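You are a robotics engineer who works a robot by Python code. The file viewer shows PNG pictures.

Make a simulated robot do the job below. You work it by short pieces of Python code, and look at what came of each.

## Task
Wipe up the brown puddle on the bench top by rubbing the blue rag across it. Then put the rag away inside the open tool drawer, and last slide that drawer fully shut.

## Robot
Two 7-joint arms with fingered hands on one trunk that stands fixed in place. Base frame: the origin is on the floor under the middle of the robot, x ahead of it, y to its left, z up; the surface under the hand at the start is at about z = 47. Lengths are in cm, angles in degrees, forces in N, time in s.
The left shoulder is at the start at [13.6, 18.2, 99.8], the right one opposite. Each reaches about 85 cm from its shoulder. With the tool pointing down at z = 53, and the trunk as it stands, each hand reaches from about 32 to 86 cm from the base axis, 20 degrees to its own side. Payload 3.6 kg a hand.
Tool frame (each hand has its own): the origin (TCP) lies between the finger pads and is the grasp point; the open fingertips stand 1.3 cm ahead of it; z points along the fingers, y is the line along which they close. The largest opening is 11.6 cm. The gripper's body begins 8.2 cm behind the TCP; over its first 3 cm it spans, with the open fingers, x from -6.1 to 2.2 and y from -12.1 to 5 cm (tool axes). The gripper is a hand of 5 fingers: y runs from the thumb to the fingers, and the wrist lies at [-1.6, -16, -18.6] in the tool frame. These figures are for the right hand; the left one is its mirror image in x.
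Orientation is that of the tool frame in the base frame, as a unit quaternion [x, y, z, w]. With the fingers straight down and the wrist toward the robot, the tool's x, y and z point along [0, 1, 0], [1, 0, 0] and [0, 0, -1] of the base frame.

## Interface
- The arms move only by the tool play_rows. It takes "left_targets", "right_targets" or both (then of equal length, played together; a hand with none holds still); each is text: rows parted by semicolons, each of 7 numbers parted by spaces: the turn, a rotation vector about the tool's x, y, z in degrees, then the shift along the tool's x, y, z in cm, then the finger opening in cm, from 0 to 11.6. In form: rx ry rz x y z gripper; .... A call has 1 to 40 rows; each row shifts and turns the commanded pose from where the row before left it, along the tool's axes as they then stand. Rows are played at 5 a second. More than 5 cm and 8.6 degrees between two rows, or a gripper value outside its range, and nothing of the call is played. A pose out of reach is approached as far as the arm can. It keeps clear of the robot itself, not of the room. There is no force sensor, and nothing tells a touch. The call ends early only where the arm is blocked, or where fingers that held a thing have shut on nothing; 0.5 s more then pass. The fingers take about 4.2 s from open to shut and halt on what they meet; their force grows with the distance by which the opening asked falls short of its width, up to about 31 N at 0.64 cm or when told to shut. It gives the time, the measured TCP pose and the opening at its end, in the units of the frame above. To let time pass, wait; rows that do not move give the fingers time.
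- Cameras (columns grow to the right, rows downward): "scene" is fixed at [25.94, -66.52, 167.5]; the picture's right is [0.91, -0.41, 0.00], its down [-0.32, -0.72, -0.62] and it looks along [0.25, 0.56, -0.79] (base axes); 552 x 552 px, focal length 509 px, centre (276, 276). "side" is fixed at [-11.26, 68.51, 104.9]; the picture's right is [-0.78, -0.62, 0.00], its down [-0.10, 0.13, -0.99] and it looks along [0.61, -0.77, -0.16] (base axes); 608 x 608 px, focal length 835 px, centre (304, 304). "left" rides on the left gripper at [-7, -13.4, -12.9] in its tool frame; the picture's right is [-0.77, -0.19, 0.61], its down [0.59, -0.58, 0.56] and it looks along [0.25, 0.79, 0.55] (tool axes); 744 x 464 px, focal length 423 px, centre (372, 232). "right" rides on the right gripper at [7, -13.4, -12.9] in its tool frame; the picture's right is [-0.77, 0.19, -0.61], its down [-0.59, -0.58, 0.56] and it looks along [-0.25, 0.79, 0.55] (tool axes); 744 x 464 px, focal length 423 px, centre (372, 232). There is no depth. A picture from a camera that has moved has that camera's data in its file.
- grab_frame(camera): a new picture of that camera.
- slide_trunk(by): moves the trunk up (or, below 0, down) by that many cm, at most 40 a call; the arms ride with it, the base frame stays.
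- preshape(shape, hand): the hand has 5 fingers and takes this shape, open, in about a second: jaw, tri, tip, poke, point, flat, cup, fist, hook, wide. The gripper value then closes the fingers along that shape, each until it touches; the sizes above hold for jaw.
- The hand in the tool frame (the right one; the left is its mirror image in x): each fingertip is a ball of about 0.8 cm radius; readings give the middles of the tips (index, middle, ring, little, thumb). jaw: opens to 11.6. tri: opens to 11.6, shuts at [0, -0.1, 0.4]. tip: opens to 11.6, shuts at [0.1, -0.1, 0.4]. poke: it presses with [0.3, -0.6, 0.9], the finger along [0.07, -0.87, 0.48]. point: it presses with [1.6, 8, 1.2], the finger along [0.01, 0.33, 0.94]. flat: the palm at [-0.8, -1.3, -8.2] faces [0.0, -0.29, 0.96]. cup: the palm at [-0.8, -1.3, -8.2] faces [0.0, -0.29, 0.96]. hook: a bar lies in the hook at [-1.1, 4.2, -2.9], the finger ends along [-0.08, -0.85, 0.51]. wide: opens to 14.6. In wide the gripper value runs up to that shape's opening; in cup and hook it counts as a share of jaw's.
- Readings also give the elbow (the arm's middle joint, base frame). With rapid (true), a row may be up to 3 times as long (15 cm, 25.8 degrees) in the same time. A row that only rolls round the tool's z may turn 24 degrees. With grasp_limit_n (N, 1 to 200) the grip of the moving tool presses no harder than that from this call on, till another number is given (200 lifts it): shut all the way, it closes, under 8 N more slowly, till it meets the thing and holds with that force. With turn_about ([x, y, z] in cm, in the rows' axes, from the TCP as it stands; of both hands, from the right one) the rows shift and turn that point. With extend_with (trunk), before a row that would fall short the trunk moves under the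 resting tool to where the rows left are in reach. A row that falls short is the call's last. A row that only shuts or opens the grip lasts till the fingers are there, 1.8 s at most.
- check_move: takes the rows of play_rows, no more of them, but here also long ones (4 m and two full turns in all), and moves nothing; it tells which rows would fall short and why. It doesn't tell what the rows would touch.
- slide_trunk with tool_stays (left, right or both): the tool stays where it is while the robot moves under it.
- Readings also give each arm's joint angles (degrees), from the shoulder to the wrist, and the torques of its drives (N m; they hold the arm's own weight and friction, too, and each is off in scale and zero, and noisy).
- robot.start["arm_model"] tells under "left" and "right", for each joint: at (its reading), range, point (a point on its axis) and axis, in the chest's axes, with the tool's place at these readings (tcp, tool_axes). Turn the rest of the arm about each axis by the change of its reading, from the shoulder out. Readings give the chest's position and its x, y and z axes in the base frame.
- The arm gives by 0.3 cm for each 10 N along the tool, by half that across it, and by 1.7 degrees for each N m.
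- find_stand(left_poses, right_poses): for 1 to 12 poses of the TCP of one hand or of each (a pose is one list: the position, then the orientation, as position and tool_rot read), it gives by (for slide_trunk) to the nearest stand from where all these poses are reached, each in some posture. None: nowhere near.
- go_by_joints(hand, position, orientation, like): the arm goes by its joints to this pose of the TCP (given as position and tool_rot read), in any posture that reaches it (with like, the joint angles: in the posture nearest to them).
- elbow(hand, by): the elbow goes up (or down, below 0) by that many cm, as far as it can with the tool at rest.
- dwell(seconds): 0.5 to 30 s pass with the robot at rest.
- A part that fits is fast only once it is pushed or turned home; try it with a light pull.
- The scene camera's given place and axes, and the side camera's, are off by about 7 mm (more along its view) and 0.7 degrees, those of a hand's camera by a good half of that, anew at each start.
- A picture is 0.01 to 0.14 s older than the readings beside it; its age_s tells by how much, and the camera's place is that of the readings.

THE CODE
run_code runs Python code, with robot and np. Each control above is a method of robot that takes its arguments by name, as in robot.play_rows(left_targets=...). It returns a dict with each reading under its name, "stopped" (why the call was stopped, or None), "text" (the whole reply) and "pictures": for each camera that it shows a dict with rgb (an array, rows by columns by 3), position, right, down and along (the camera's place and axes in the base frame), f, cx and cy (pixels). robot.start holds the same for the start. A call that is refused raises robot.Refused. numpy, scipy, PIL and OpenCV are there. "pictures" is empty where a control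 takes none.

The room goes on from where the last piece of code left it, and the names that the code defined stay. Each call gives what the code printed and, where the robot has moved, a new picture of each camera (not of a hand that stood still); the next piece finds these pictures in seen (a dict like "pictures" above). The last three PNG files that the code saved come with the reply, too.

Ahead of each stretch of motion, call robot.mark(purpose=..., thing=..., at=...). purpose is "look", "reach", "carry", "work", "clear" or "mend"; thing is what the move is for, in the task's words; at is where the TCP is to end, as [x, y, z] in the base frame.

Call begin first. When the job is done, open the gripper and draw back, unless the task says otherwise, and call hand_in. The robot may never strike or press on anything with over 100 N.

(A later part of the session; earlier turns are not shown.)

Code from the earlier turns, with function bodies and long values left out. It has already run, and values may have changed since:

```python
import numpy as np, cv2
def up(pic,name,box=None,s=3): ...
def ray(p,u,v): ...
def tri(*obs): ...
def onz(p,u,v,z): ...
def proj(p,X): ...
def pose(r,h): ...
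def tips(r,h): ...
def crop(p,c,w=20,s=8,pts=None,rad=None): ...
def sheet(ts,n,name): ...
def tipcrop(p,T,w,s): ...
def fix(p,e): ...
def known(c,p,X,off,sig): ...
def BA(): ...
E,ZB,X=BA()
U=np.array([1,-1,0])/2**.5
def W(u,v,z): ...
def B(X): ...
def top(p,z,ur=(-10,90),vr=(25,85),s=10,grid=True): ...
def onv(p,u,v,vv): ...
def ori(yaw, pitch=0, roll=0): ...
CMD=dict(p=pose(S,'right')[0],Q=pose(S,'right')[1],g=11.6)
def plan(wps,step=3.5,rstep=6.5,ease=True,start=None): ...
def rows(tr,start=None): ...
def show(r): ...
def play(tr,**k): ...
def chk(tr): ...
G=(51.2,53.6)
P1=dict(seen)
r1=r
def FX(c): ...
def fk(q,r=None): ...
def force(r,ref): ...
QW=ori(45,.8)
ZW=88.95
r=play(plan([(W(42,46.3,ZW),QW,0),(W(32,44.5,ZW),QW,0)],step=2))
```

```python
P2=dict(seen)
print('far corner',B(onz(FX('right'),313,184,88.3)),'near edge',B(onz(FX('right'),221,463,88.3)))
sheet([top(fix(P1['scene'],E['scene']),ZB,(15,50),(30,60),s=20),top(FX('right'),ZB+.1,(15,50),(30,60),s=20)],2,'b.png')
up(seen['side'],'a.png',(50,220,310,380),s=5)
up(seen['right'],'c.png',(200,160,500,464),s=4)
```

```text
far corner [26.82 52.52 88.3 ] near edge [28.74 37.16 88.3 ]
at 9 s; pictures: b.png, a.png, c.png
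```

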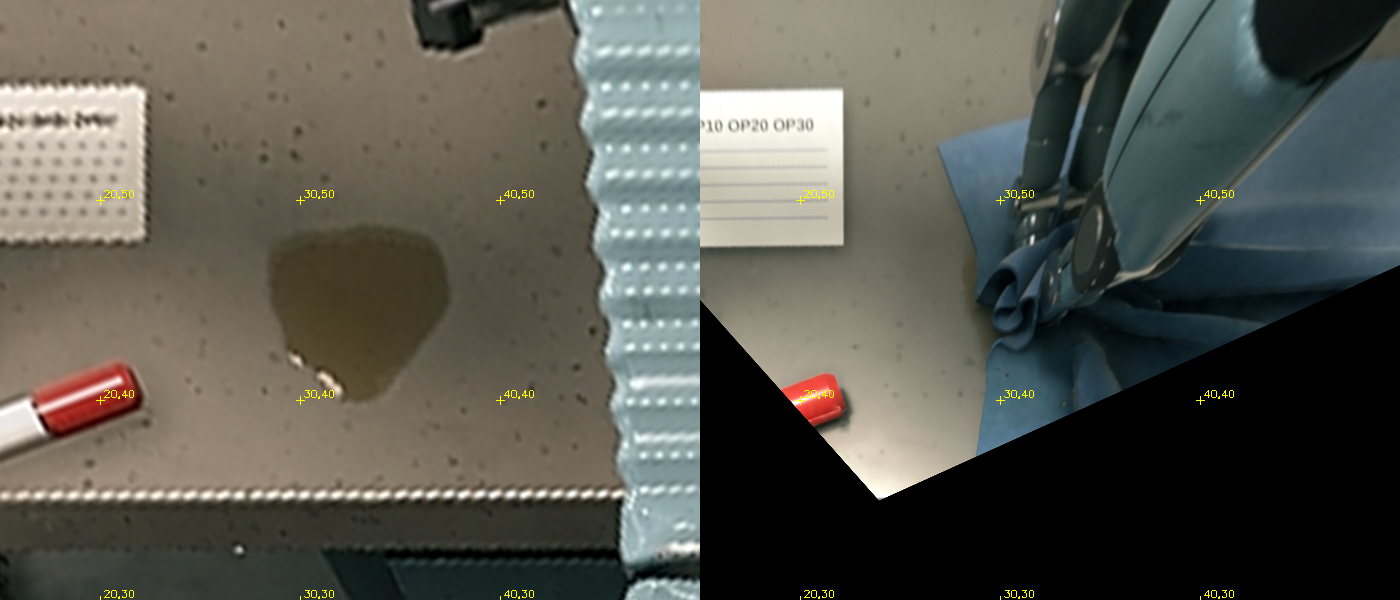

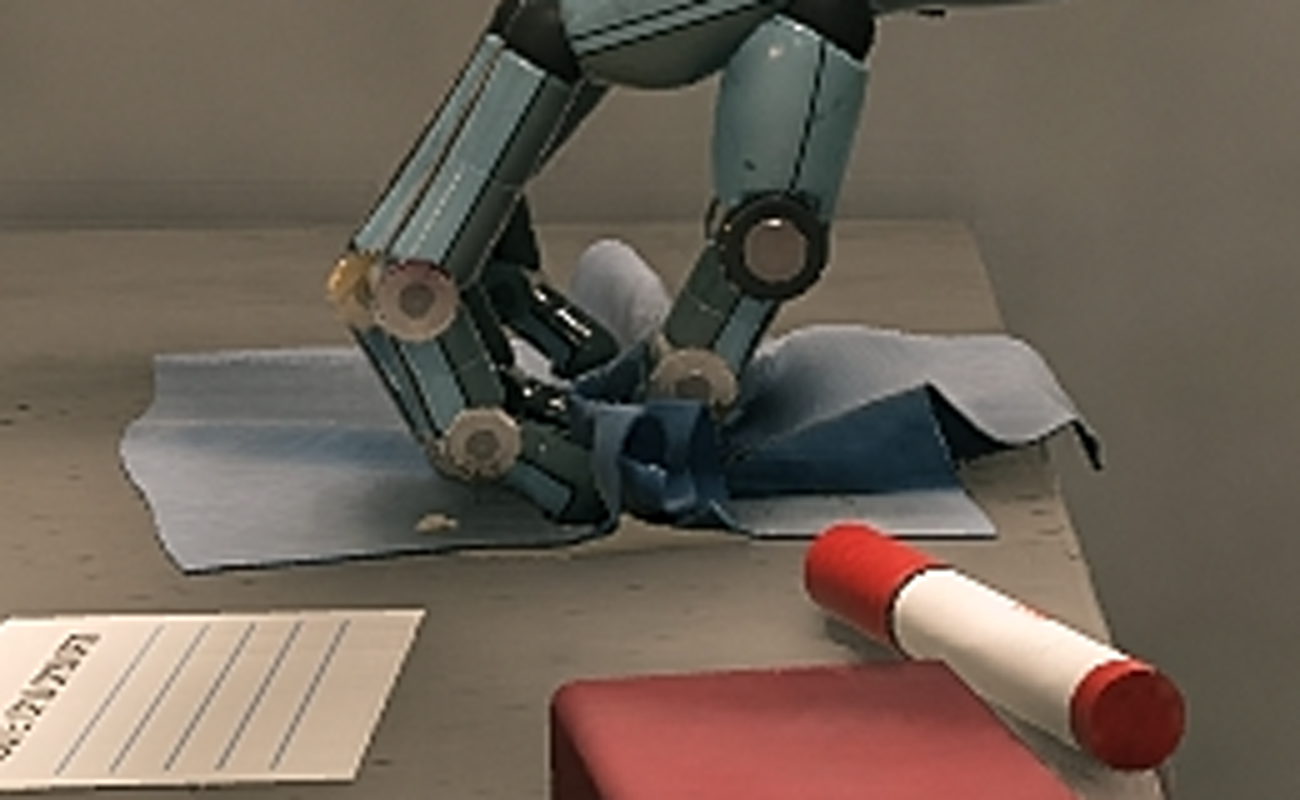

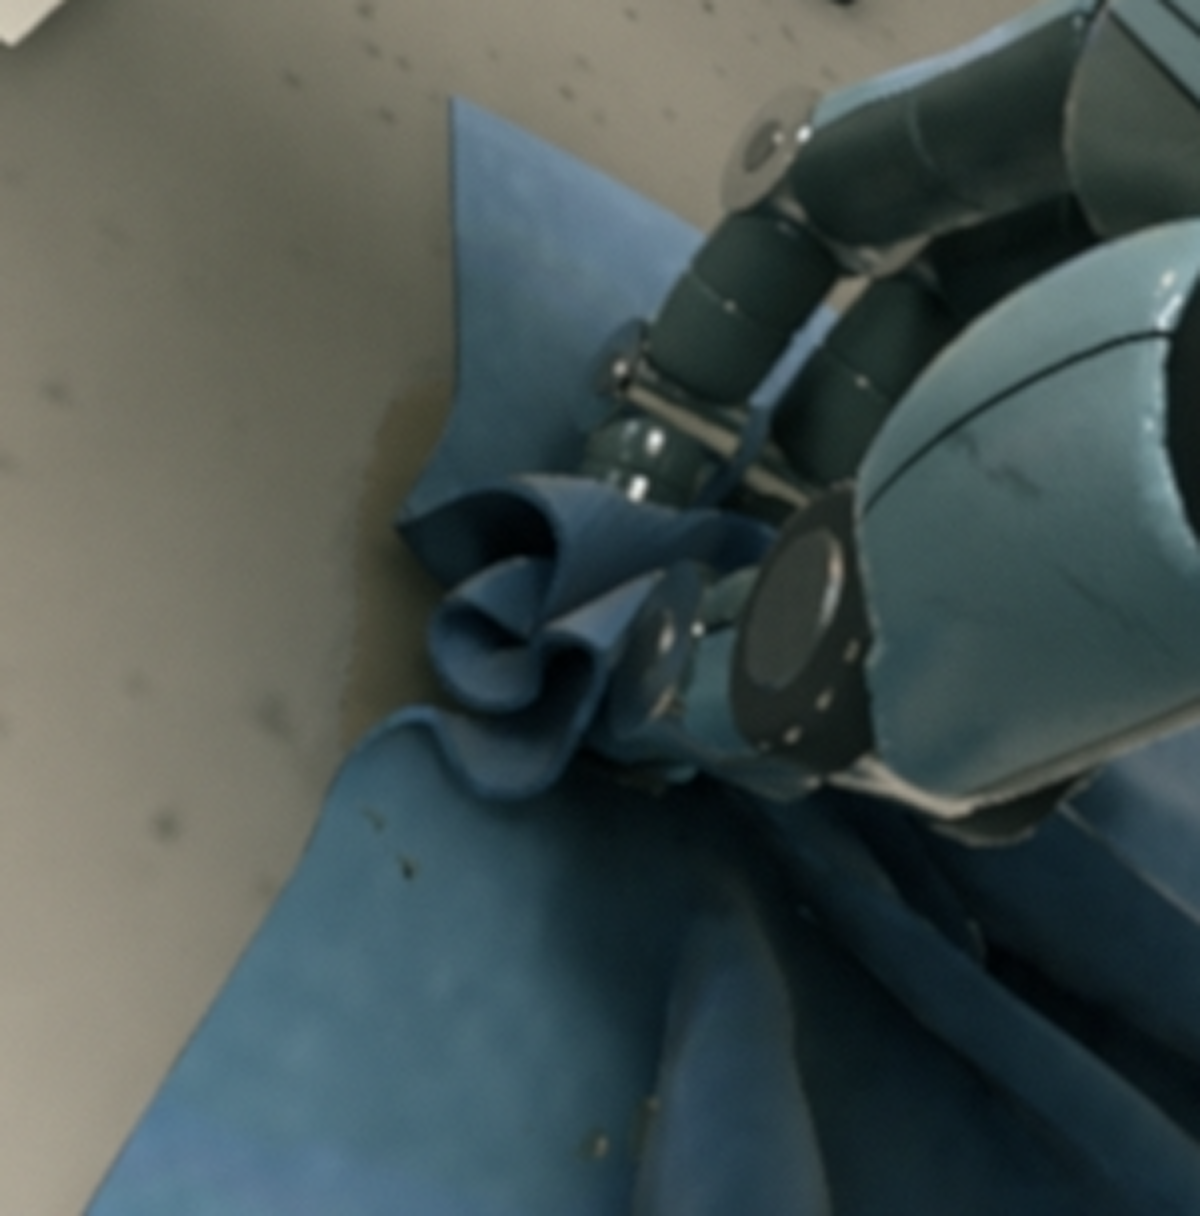

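```python
def rub(pts,z,Q,n=5):
    out=[];a=B(CMD['p'])[:2]
    for b in pts:
        b=np.array(b,float);m=max(3,int(np.ceil(np.linalg.norm(b-a)/9*n)))
        for i in range(1,m+1):
            s=i/m;e=(1-np.cos(np.pi*s))/2
            out.append((W(a[0]+(b[0]-a[0])*s,a[1]+(b[1]-a[1])*e,z),Q,0))
        a=b
    return out
robot.mark(purpose='work',thing='brown puddle',at=W(35,49,ZW).tolist())
tr=rub([(29.3,41),(29.2,49),(30.3,40.5),(31.8,49),(33.2,40.5),(35,49)],ZW,QW);print(len(tr))
r=play(tr)
print(force(r,r1),r['right_fingertips'])
def look(ur=(15,50),vr=(30,60)):
    for c in ('right','side'):
        g=robot.grab_frame(camera=c);seen[c]=g['pictures'][c]
    sheet([top(fix(P1['scene'],E['scene']),ZB,ur,vr,s=20),top(FX('right'),ZB+.1,ur,vr,s=20)],2,'b.png')
    up(seen['side'],'a.png',(30,220,290,380),s=5)
look()
```

```text
28
t 15.4 stop None uvz [34.92 48.94 89.14] cmd [35.   49.   88.95] rot err [-0.18  0.03 -0.08] gap 1.34
  q [90.7, 40.6, -41.8, 109.1, 59.7, -77.3, 35.3] tau [13.43, 3.82, 4.52, 2.01, -0.68, 0.58, 0.18] elbow [50.61 10.92 94.28] chest [9.39, -0.07, 97.66]
[-2.75 -6.12  8.77] [[0.87, 0.97, 0.27], [-0.87, 1.19, 0.34], [-2.7, 0.7, -0.04], [-4.37, 0.88, -1.64], [0.01, -0.39, 0.07]]
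at 16 s; pictures: scene, right, side, b.png, a.png
```

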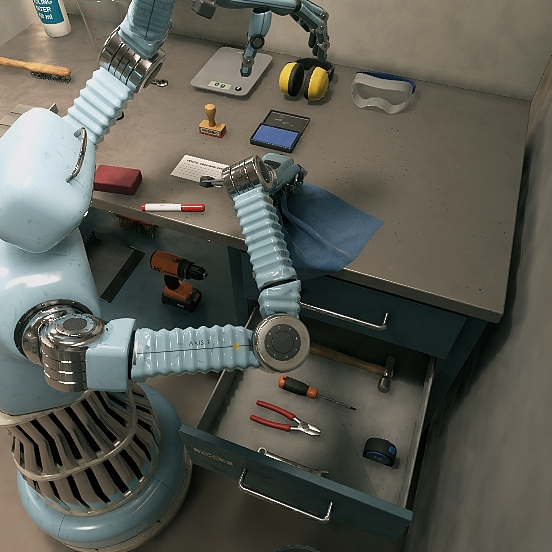

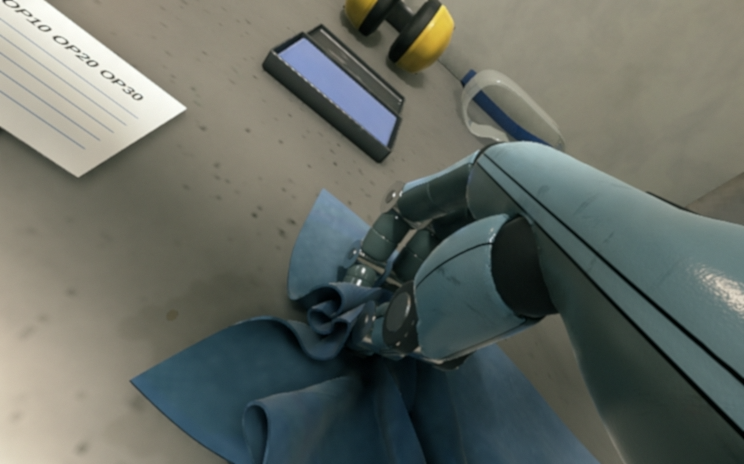

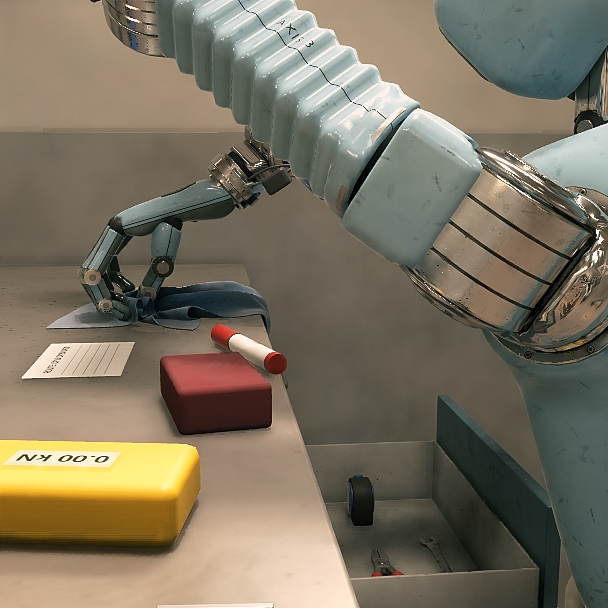

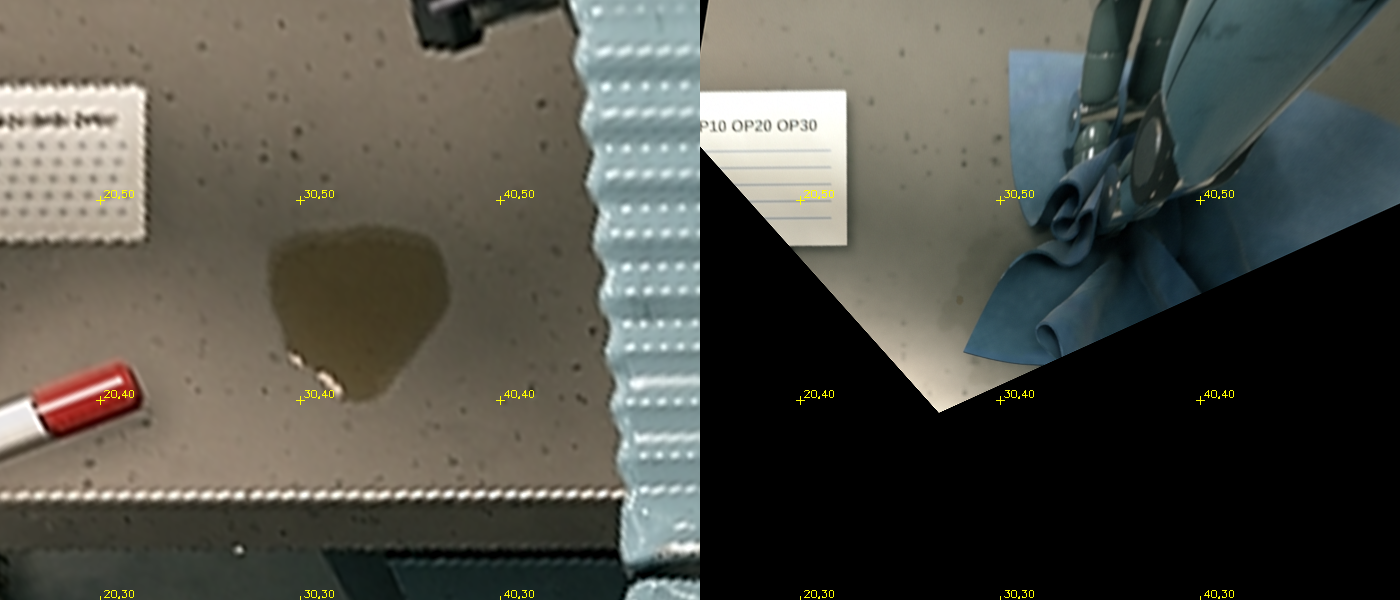

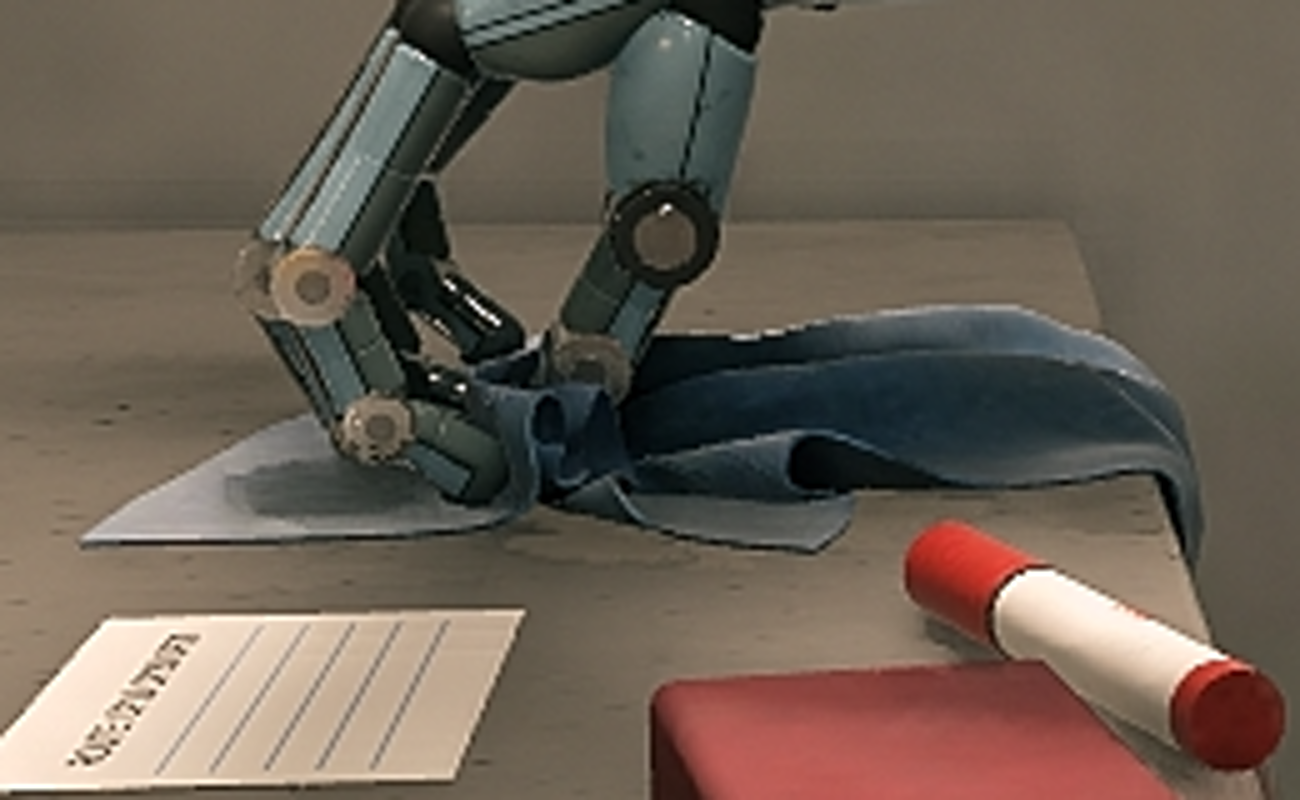

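```python
def avg(c,n=4):
    ps=[robot.grab_frame(camera=c)['pictures'][c] for i in range(n)]
    p=dict(ps[-1]);p['rgb']=np.mean([q['rgb'] for q in ps],0).round().astype(np.uint8);seen[c]=p;return p
def con(im,k=3):
    im=im.astype(float);m=np.median(im.reshape(-1,3),0);return np.clip((im-m)*k+128,0,255).astype(np.uint8)
p=avg('right')
im=p['rgb'][200:420,80:340]
sheet([cv2.resize(x,None,fx=3,fy=3,interpolation=cv2.INTER_CUBIC) for x in (im,con(im))],2,'a.png')
print(B(onz(FX('right'),172,315,ZB)),B(onz(FX('right'),131,381,ZB+.2)))
```

```text
[27.95 45.08 88.05] [28.17 42.38 88.25]
at 16 s; pictures: a.png
```

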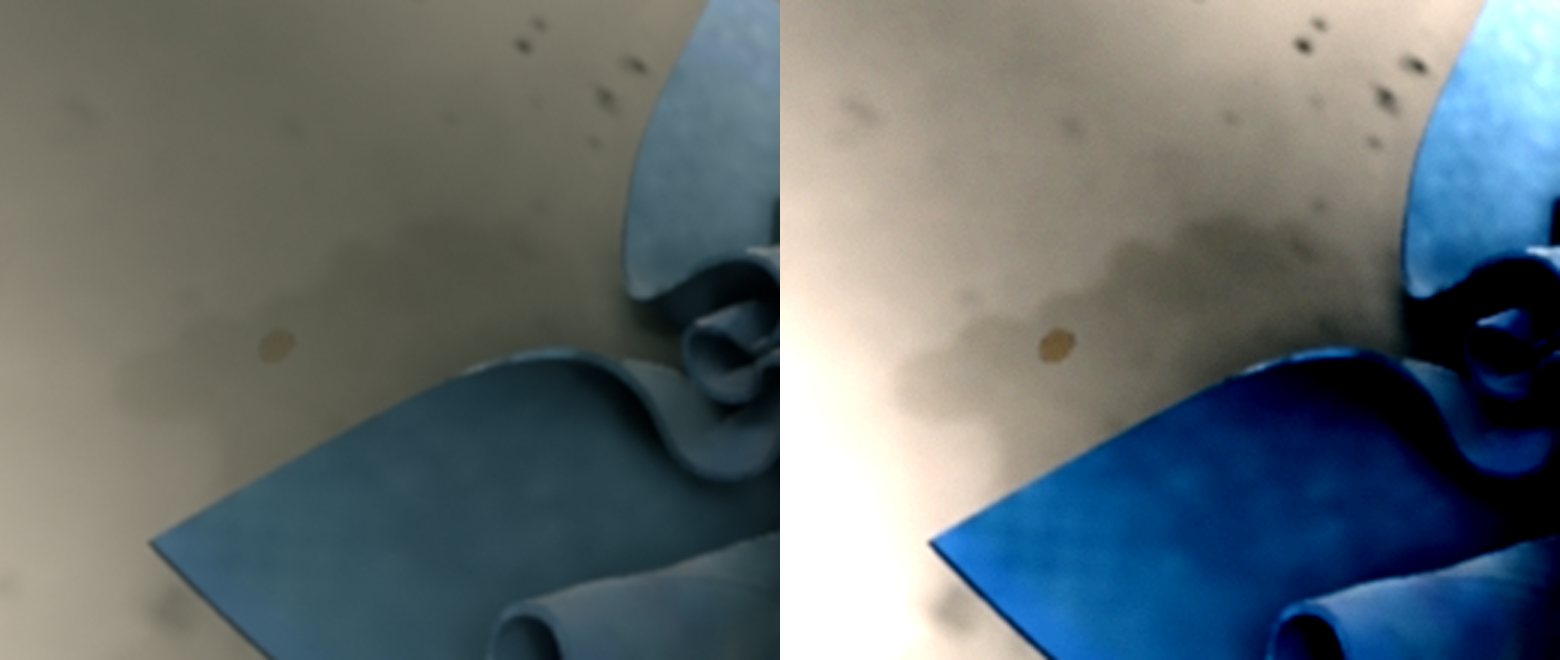

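```python
robot.mark(purpose='work',thing='brown puddle',at=W(30.3,41,ZW).tolist())
tr=rub([(36.3,41.5),(35,49.5),(32.8,41),(31.3,49.5),(30.3,41)],ZW-.05,QW);print(len(tr))
r=play(tr)
print(force(r,r1),r['right_fingertips'])
look()
```

```text
25
t 21.0 stop None uvz [30.35 41.03 89.21] cmd [30.3 41.  88.9] rot err [-0.69 -0.    0.18] gap 1.35
  q [88.6, 45.9, -39.7, 129.9, 60.0, -84.9, 49.6] tau [12.01, 3.13, 3.42, 1.89, 0.28, -0.09, 0.07] elbow [51.69  8.02 94.7 ] chest [9.44, -0.05, 97.62]
[-2.54 -5.51 13.  ] [[0.87, 0.97, 0.27], [-0.87, 1.2, 0.4], [-2.7, 0.7, -0.04], [-4.37, 0.88, -1.64], [0.01, -0.39, 0.07]]
at 21 s; pictures: scene, right, side, b.png, a.png
```

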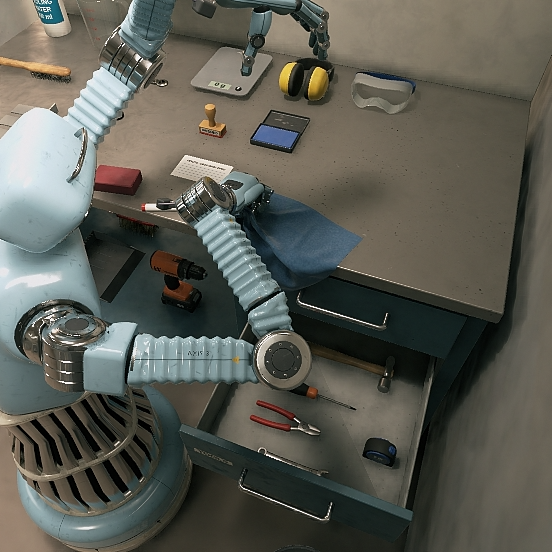

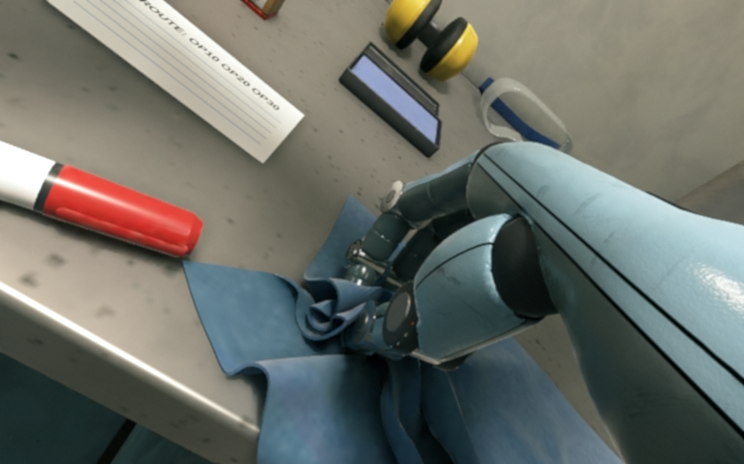

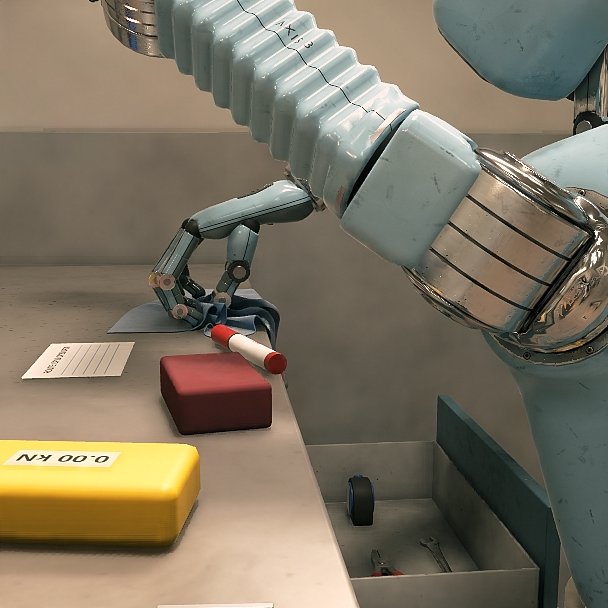

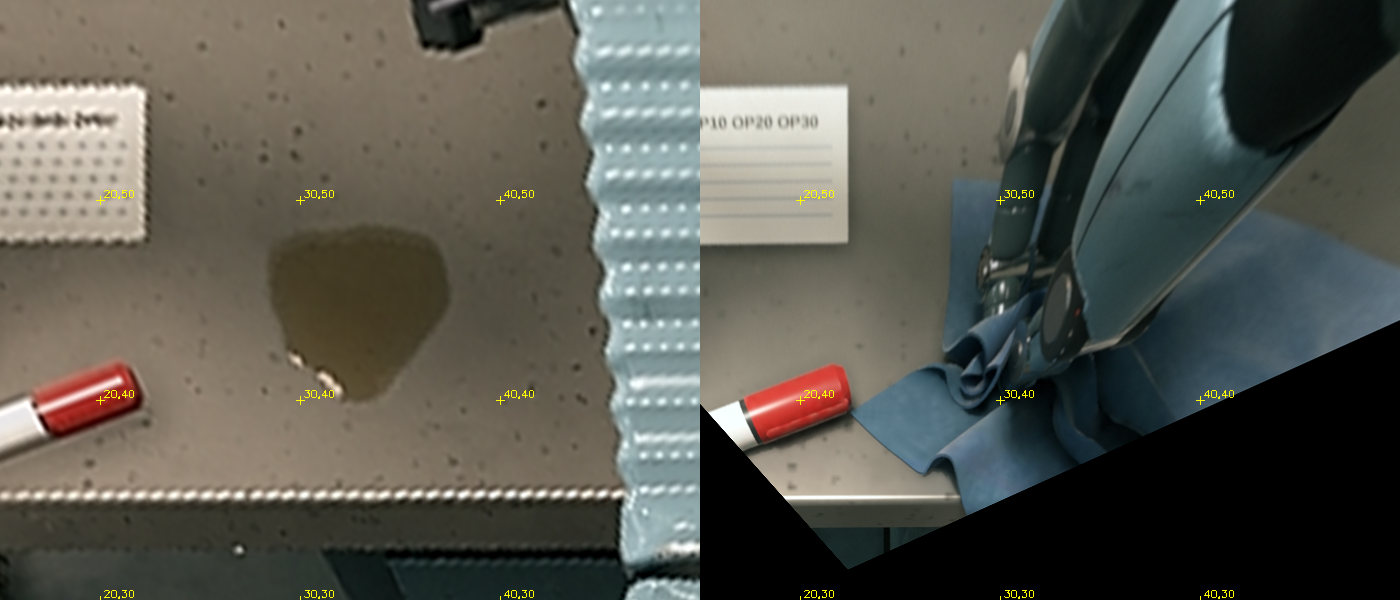

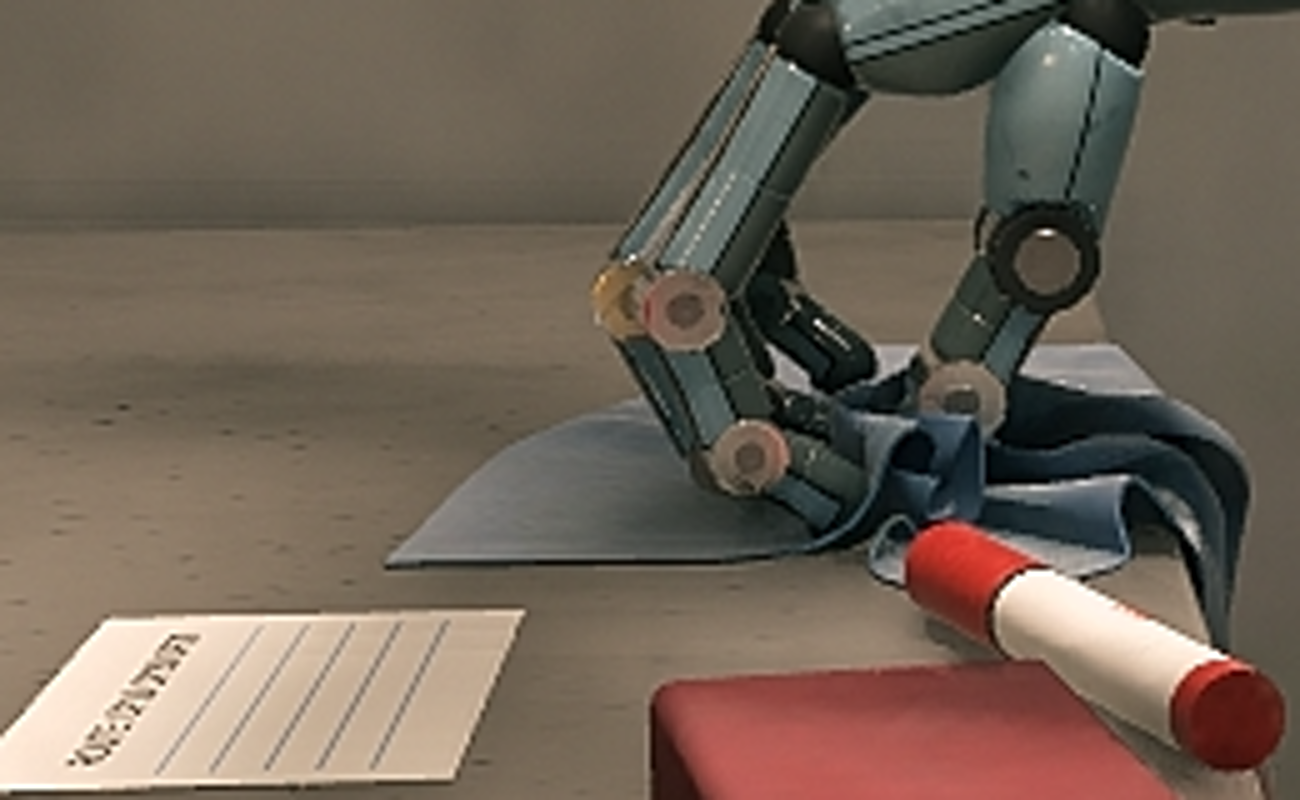

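```python
robot.mark(purpose='work',thing='brown puddle',at=W(32.5,51.5,ZW).tolist())
r=play(plan([(W(31.8,43.3,ZW),QW,0),(W(32.5,51.5,ZW),QW,0)],step=2.2))
robot.mark(purpose='carry',thing='blue rag',at=W(46,18,55).tolist())
r=play(plan([(W(39,51.5,96),QW,0),(W(50,44,107),ori(45),0)],step=3.5))
print(r['right_fingertips'])
look()
```

```text
t 22.9 stop None uvz [32.53 51.21 89.15] cmd [32.5  51.5  88.95] rot err [-0.03  0.09  0.18] gap 1.34
  q [94.0, 35.7, -44.6, 105.5, 57.2, -77.5, 37.6] tau [14.96, 2.81, 5.05, 2.46, -0.61, 0.87, 0.25] elbow [49.03 13.83 94.89] chest [9.43, -0.06, 97.61]
t 25.5 stop None uvz [ 49.97  43.95 107.06] cmd [ 50.  44. 107.] rot err [-0.19 -0.17  0.39] gap 1.34
  q [107.0, 51.8, -30.2, 79.1, 82.8, -87.9, 6.3] tau [17.66, 5.09, 5.46, 2.6, -0.1, 1.37, 0.27] elbow [ 51.83   7.33 105.36] chest [9.44, -0.06, 97.68]
[[0.87, 0.97, 0.27], [-0.87, 1.2, 0.4], [-2.7, 0.7, -0.04], [-4.37, 0.88, -1.64], [0.01, -0.39, 0.07]]
at 26 s; pictures: scene, right, side, b.png, a.png
```

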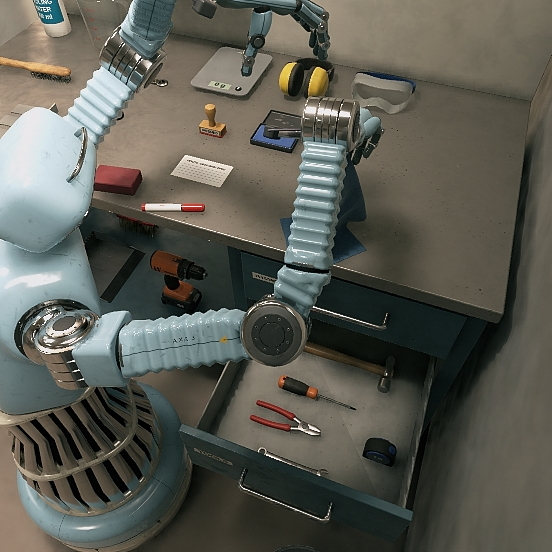

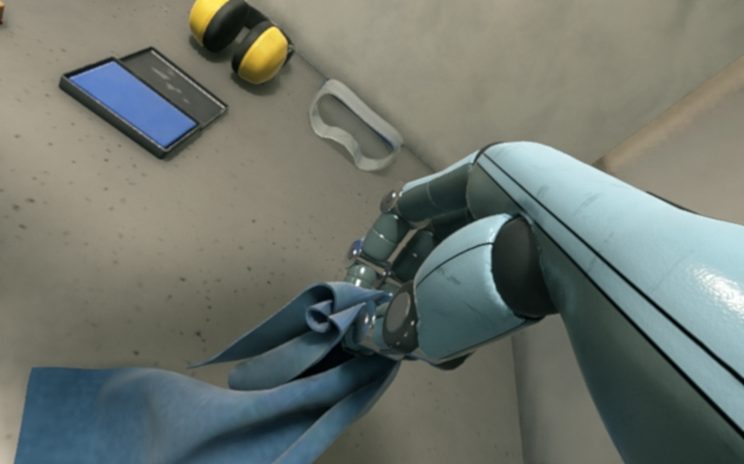

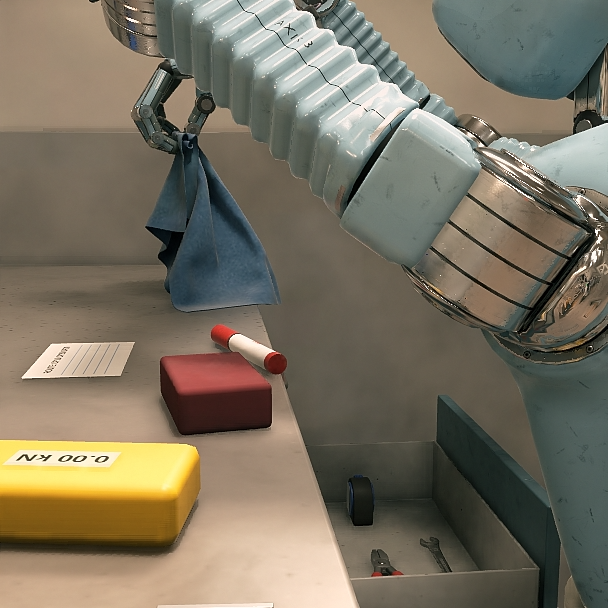

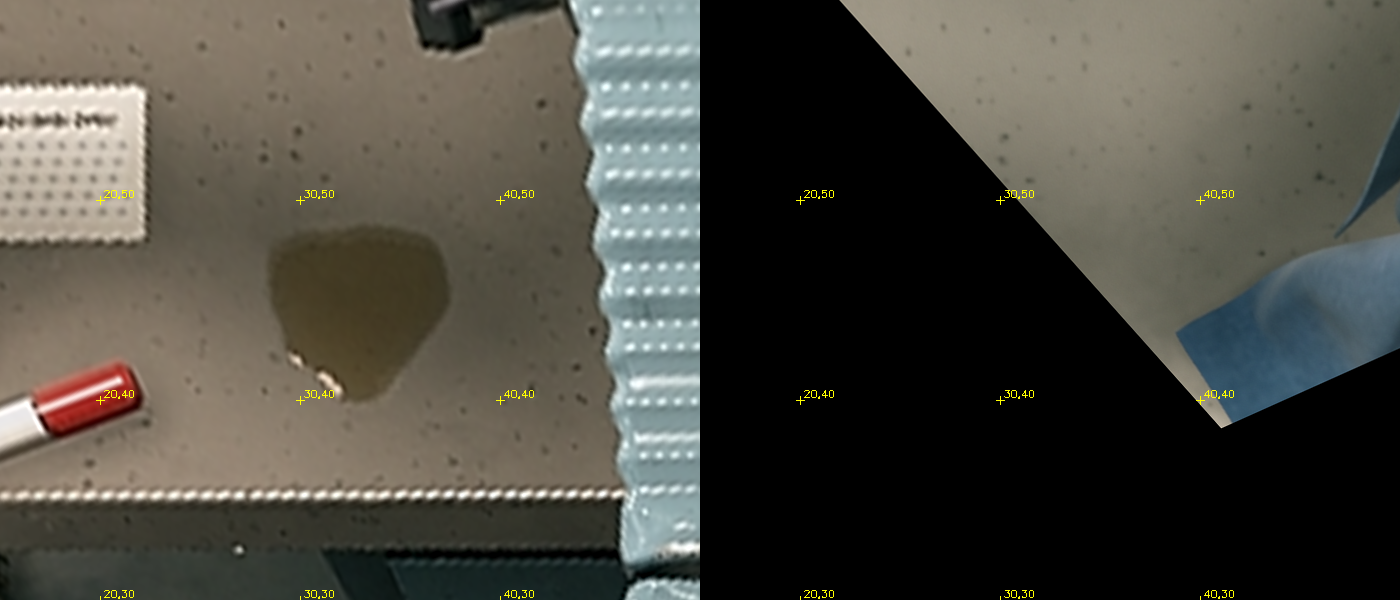

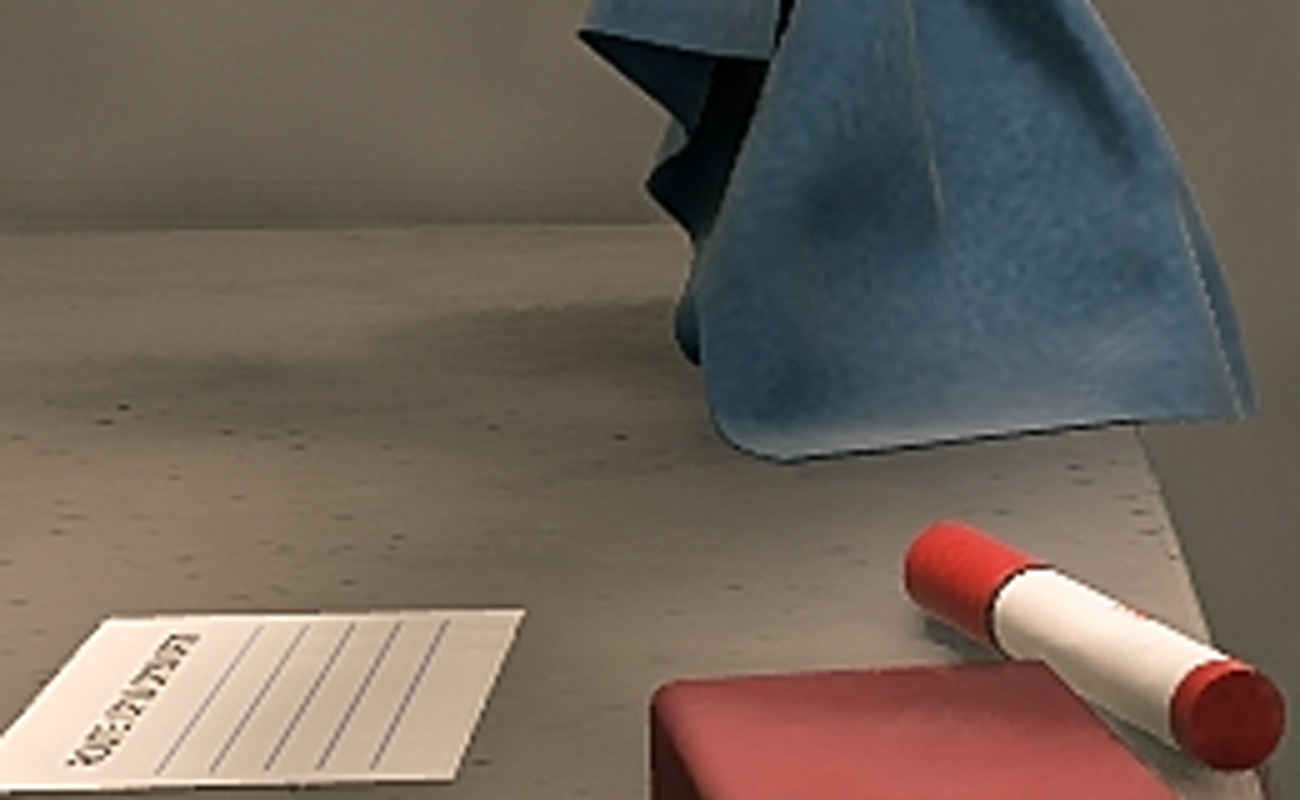

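```python
avg('scene',6);avg('side',6)
a=top(FX('scene'),ZB,(20,45),(33,58),s=28,grid=False);b=top(FX('side'),ZB,(20,45),(33,58),s=28,grid=False)
sheet([con(a,2.5),con(b,2.5)],2,'a.png')
tr=plan([(W(53,36,117),ori(45),0),(W(55,18,117),ori(35),0)]);chk(tr)
tr=plan([(W(53,36,117),ori(45,10),0),(W(55,18,117),ori(30,15),0)]);chk(tr)
```

```text
every row is in reach
right fingertips at the last pose, as now bent (base frame): [[51.7, -25.0, 116.7], [52.9, -26.4, 116.6], [53.6, -28.1, 117.0], [54.8, -29.4, 118.7], [51.2, -26.5, 116.9]]
every row is in reach
right fingertips at the last pose, as now bent (base frame): [[51.9, -25.0, 117.0], [53.0, -26.5, 116.9], [53.5, -28.3, 117.2], [54.1, -29.9, 118.9], [51.2, -26.5, 116.8]]
at 26 s; pictures: scene, side, a.png
```

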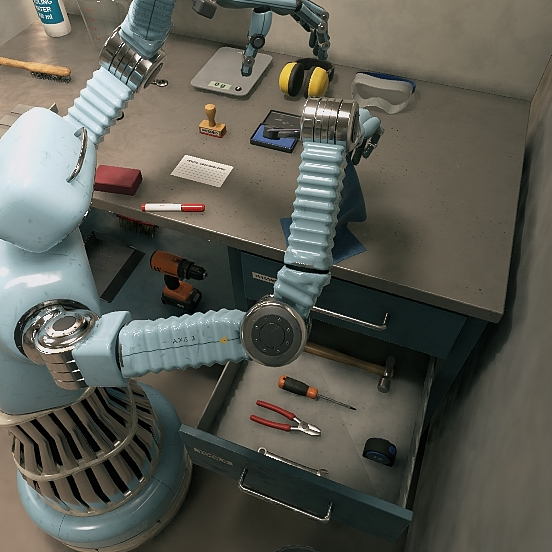

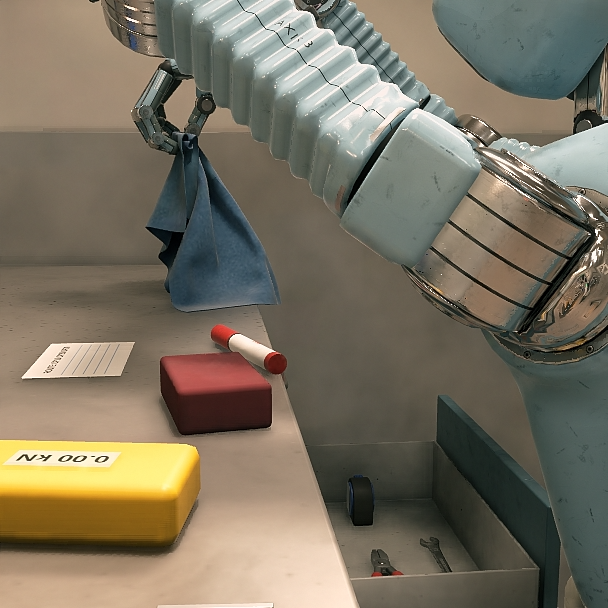

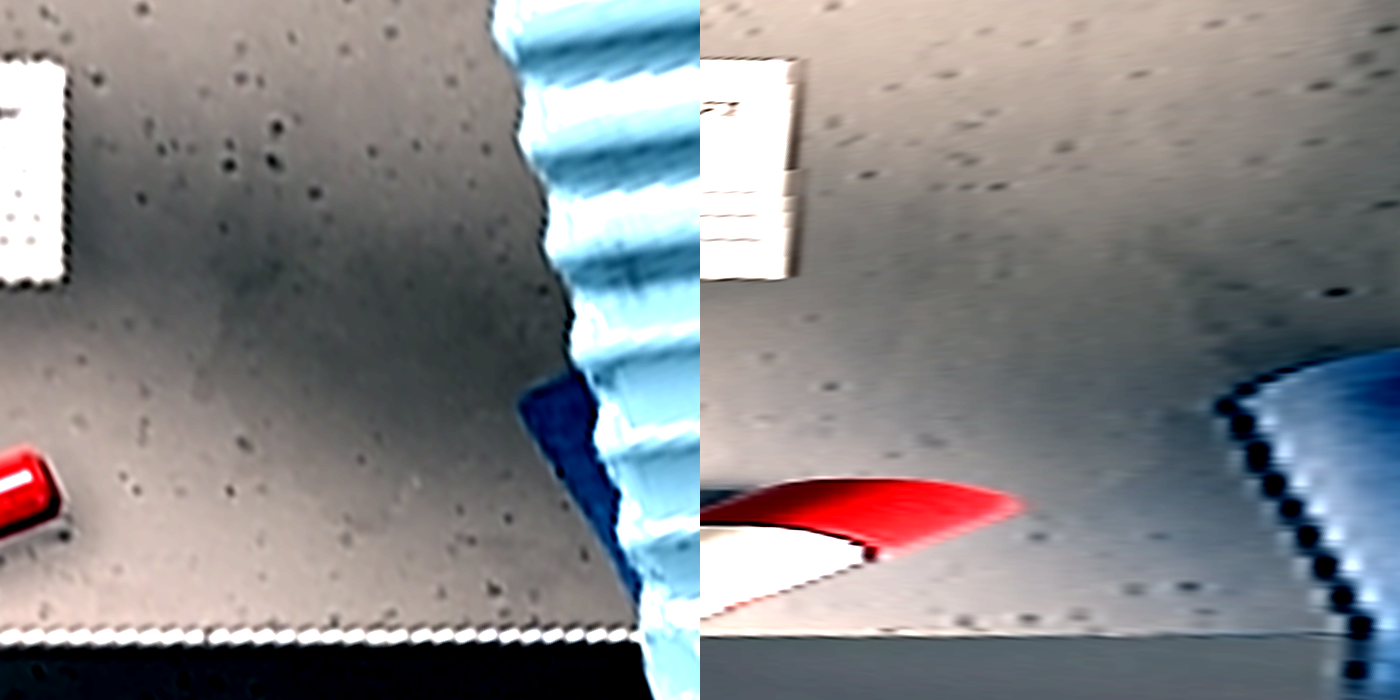

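```python
r=play(plan([(W(52,36,115),ori(45),0),(W(53,25,115),ori(45),0),(W(54,18,107),ori(40),0)],step=3.5))
avg('right',4)
b=top(FX('right'),ZB,(15,55),(30,62),s=20,grid=False)
sheet([b,con(b,2.5)],2,'a.png')
```

```text
t 29.1 stop None uvz [ 53.97  17.75 107.12] cmd [ 54.  18. 107.] rot err [-0.1   0.05 -0.31] gap 1.34
  q [69.5, 93.7, 2.8, 101.9, 113.1, -88.6, 1.4] tau [9.24, 8.35, 4.84, -0.52, 0.05, 1.32, 0.3] elbow [ 50.62 -17.2  103.71] chest [9.4, 0.06, 97.62]
at 30 s; pictures: scene, right, side, a.png
```

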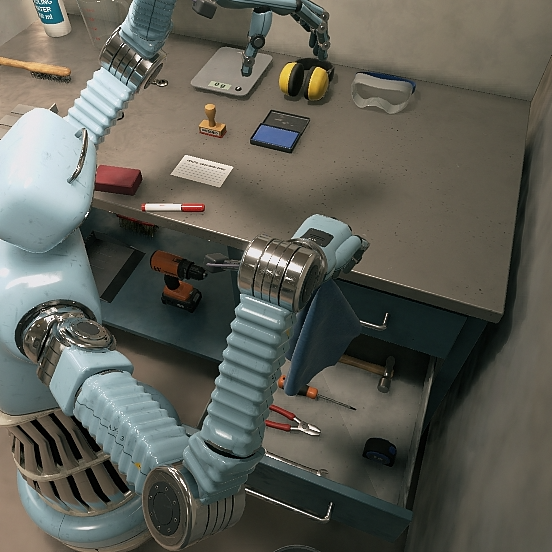

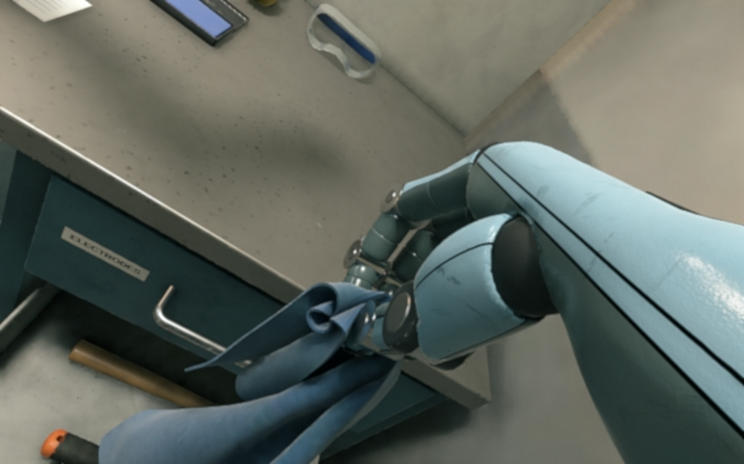

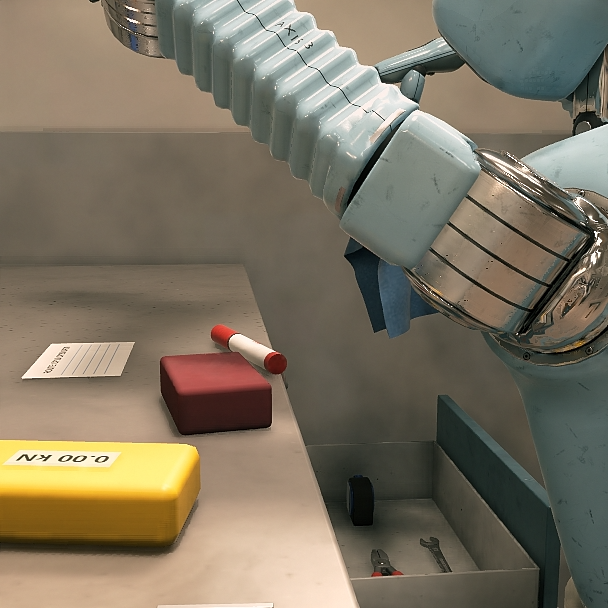

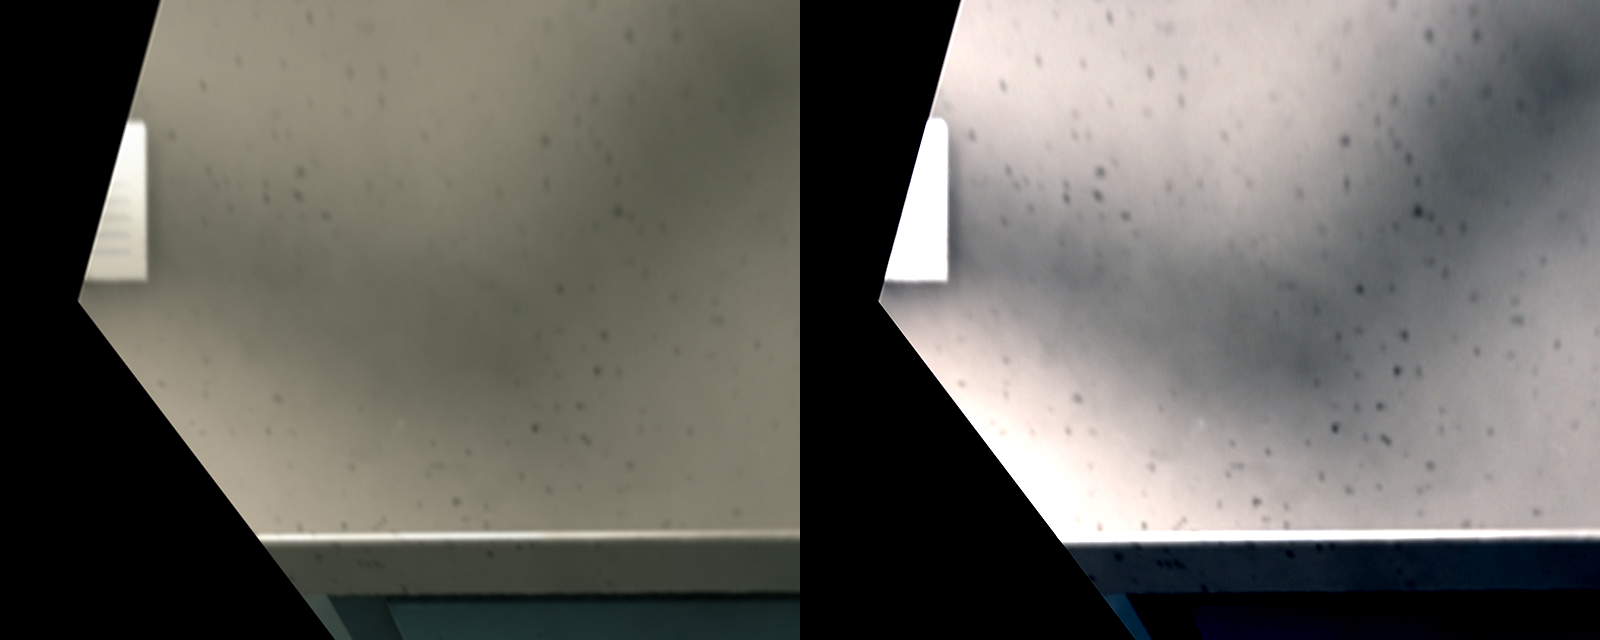

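```python
def onu(p,u,v,uu):
    o,d=ray(p,u,v);return o+d*(uu-o@U)/(d@U)
for q in [(344,256),(375,333),(390,338),(438,313)]: print(q,[B(onu(FX('side'),*q,u)) for u in (48,54,60)])
print(B(tri((FX('scene'),284,394),(FX('side'),438,313))[0]),tri((FX('scene'),284,394),(FX('side'),438,313))[1])
up(seen['scene'],'a.png',(230,220,420,420),s=5)
up(seen['side'],'b.png',(320,220,480,360),s=5)
chk(plan([(W(55,18.5,79),ori(28),0),(W(51,18.5,66),ori(25),0),(W(46,18.5,57),ori(22),0)]))
```

```text
(344, 256) [array([48.  , 24.05, 93.34]), array([54. , 23.1, 92.7]), array([60.  , 22.14, 92.05])]
(375, 333) [array([48.  , 19.93, 83.31]), array([54.  , 18.74, 82.09]), array([60.  , 17.55, 80.87])]
(390, 338) [array([48.  , 17.95, 82.61]), array([54.  , 16.64, 81.35]), array([60.  , 15.34, 80.09])]
(438, 313) [array([48.  , 11.67, 85.77]), array([54.  , 10.  , 84.69]), array([60.  ,  8.33, 83.62])]
[53.22  8.92 84.31] [1.33, 1.33]
every row is in reach
right fingertips at the last pose, as now bent (base frame): [[46.0, -18.3, 56.7], [46.9, -19.9, 56.6], [47.2, -21.7, 57.0], [48.0, -23.2, 58.7], [45.1, -19.6, 56.9]]
at 32 s; pictures: scene, side, a.png, b.png
```

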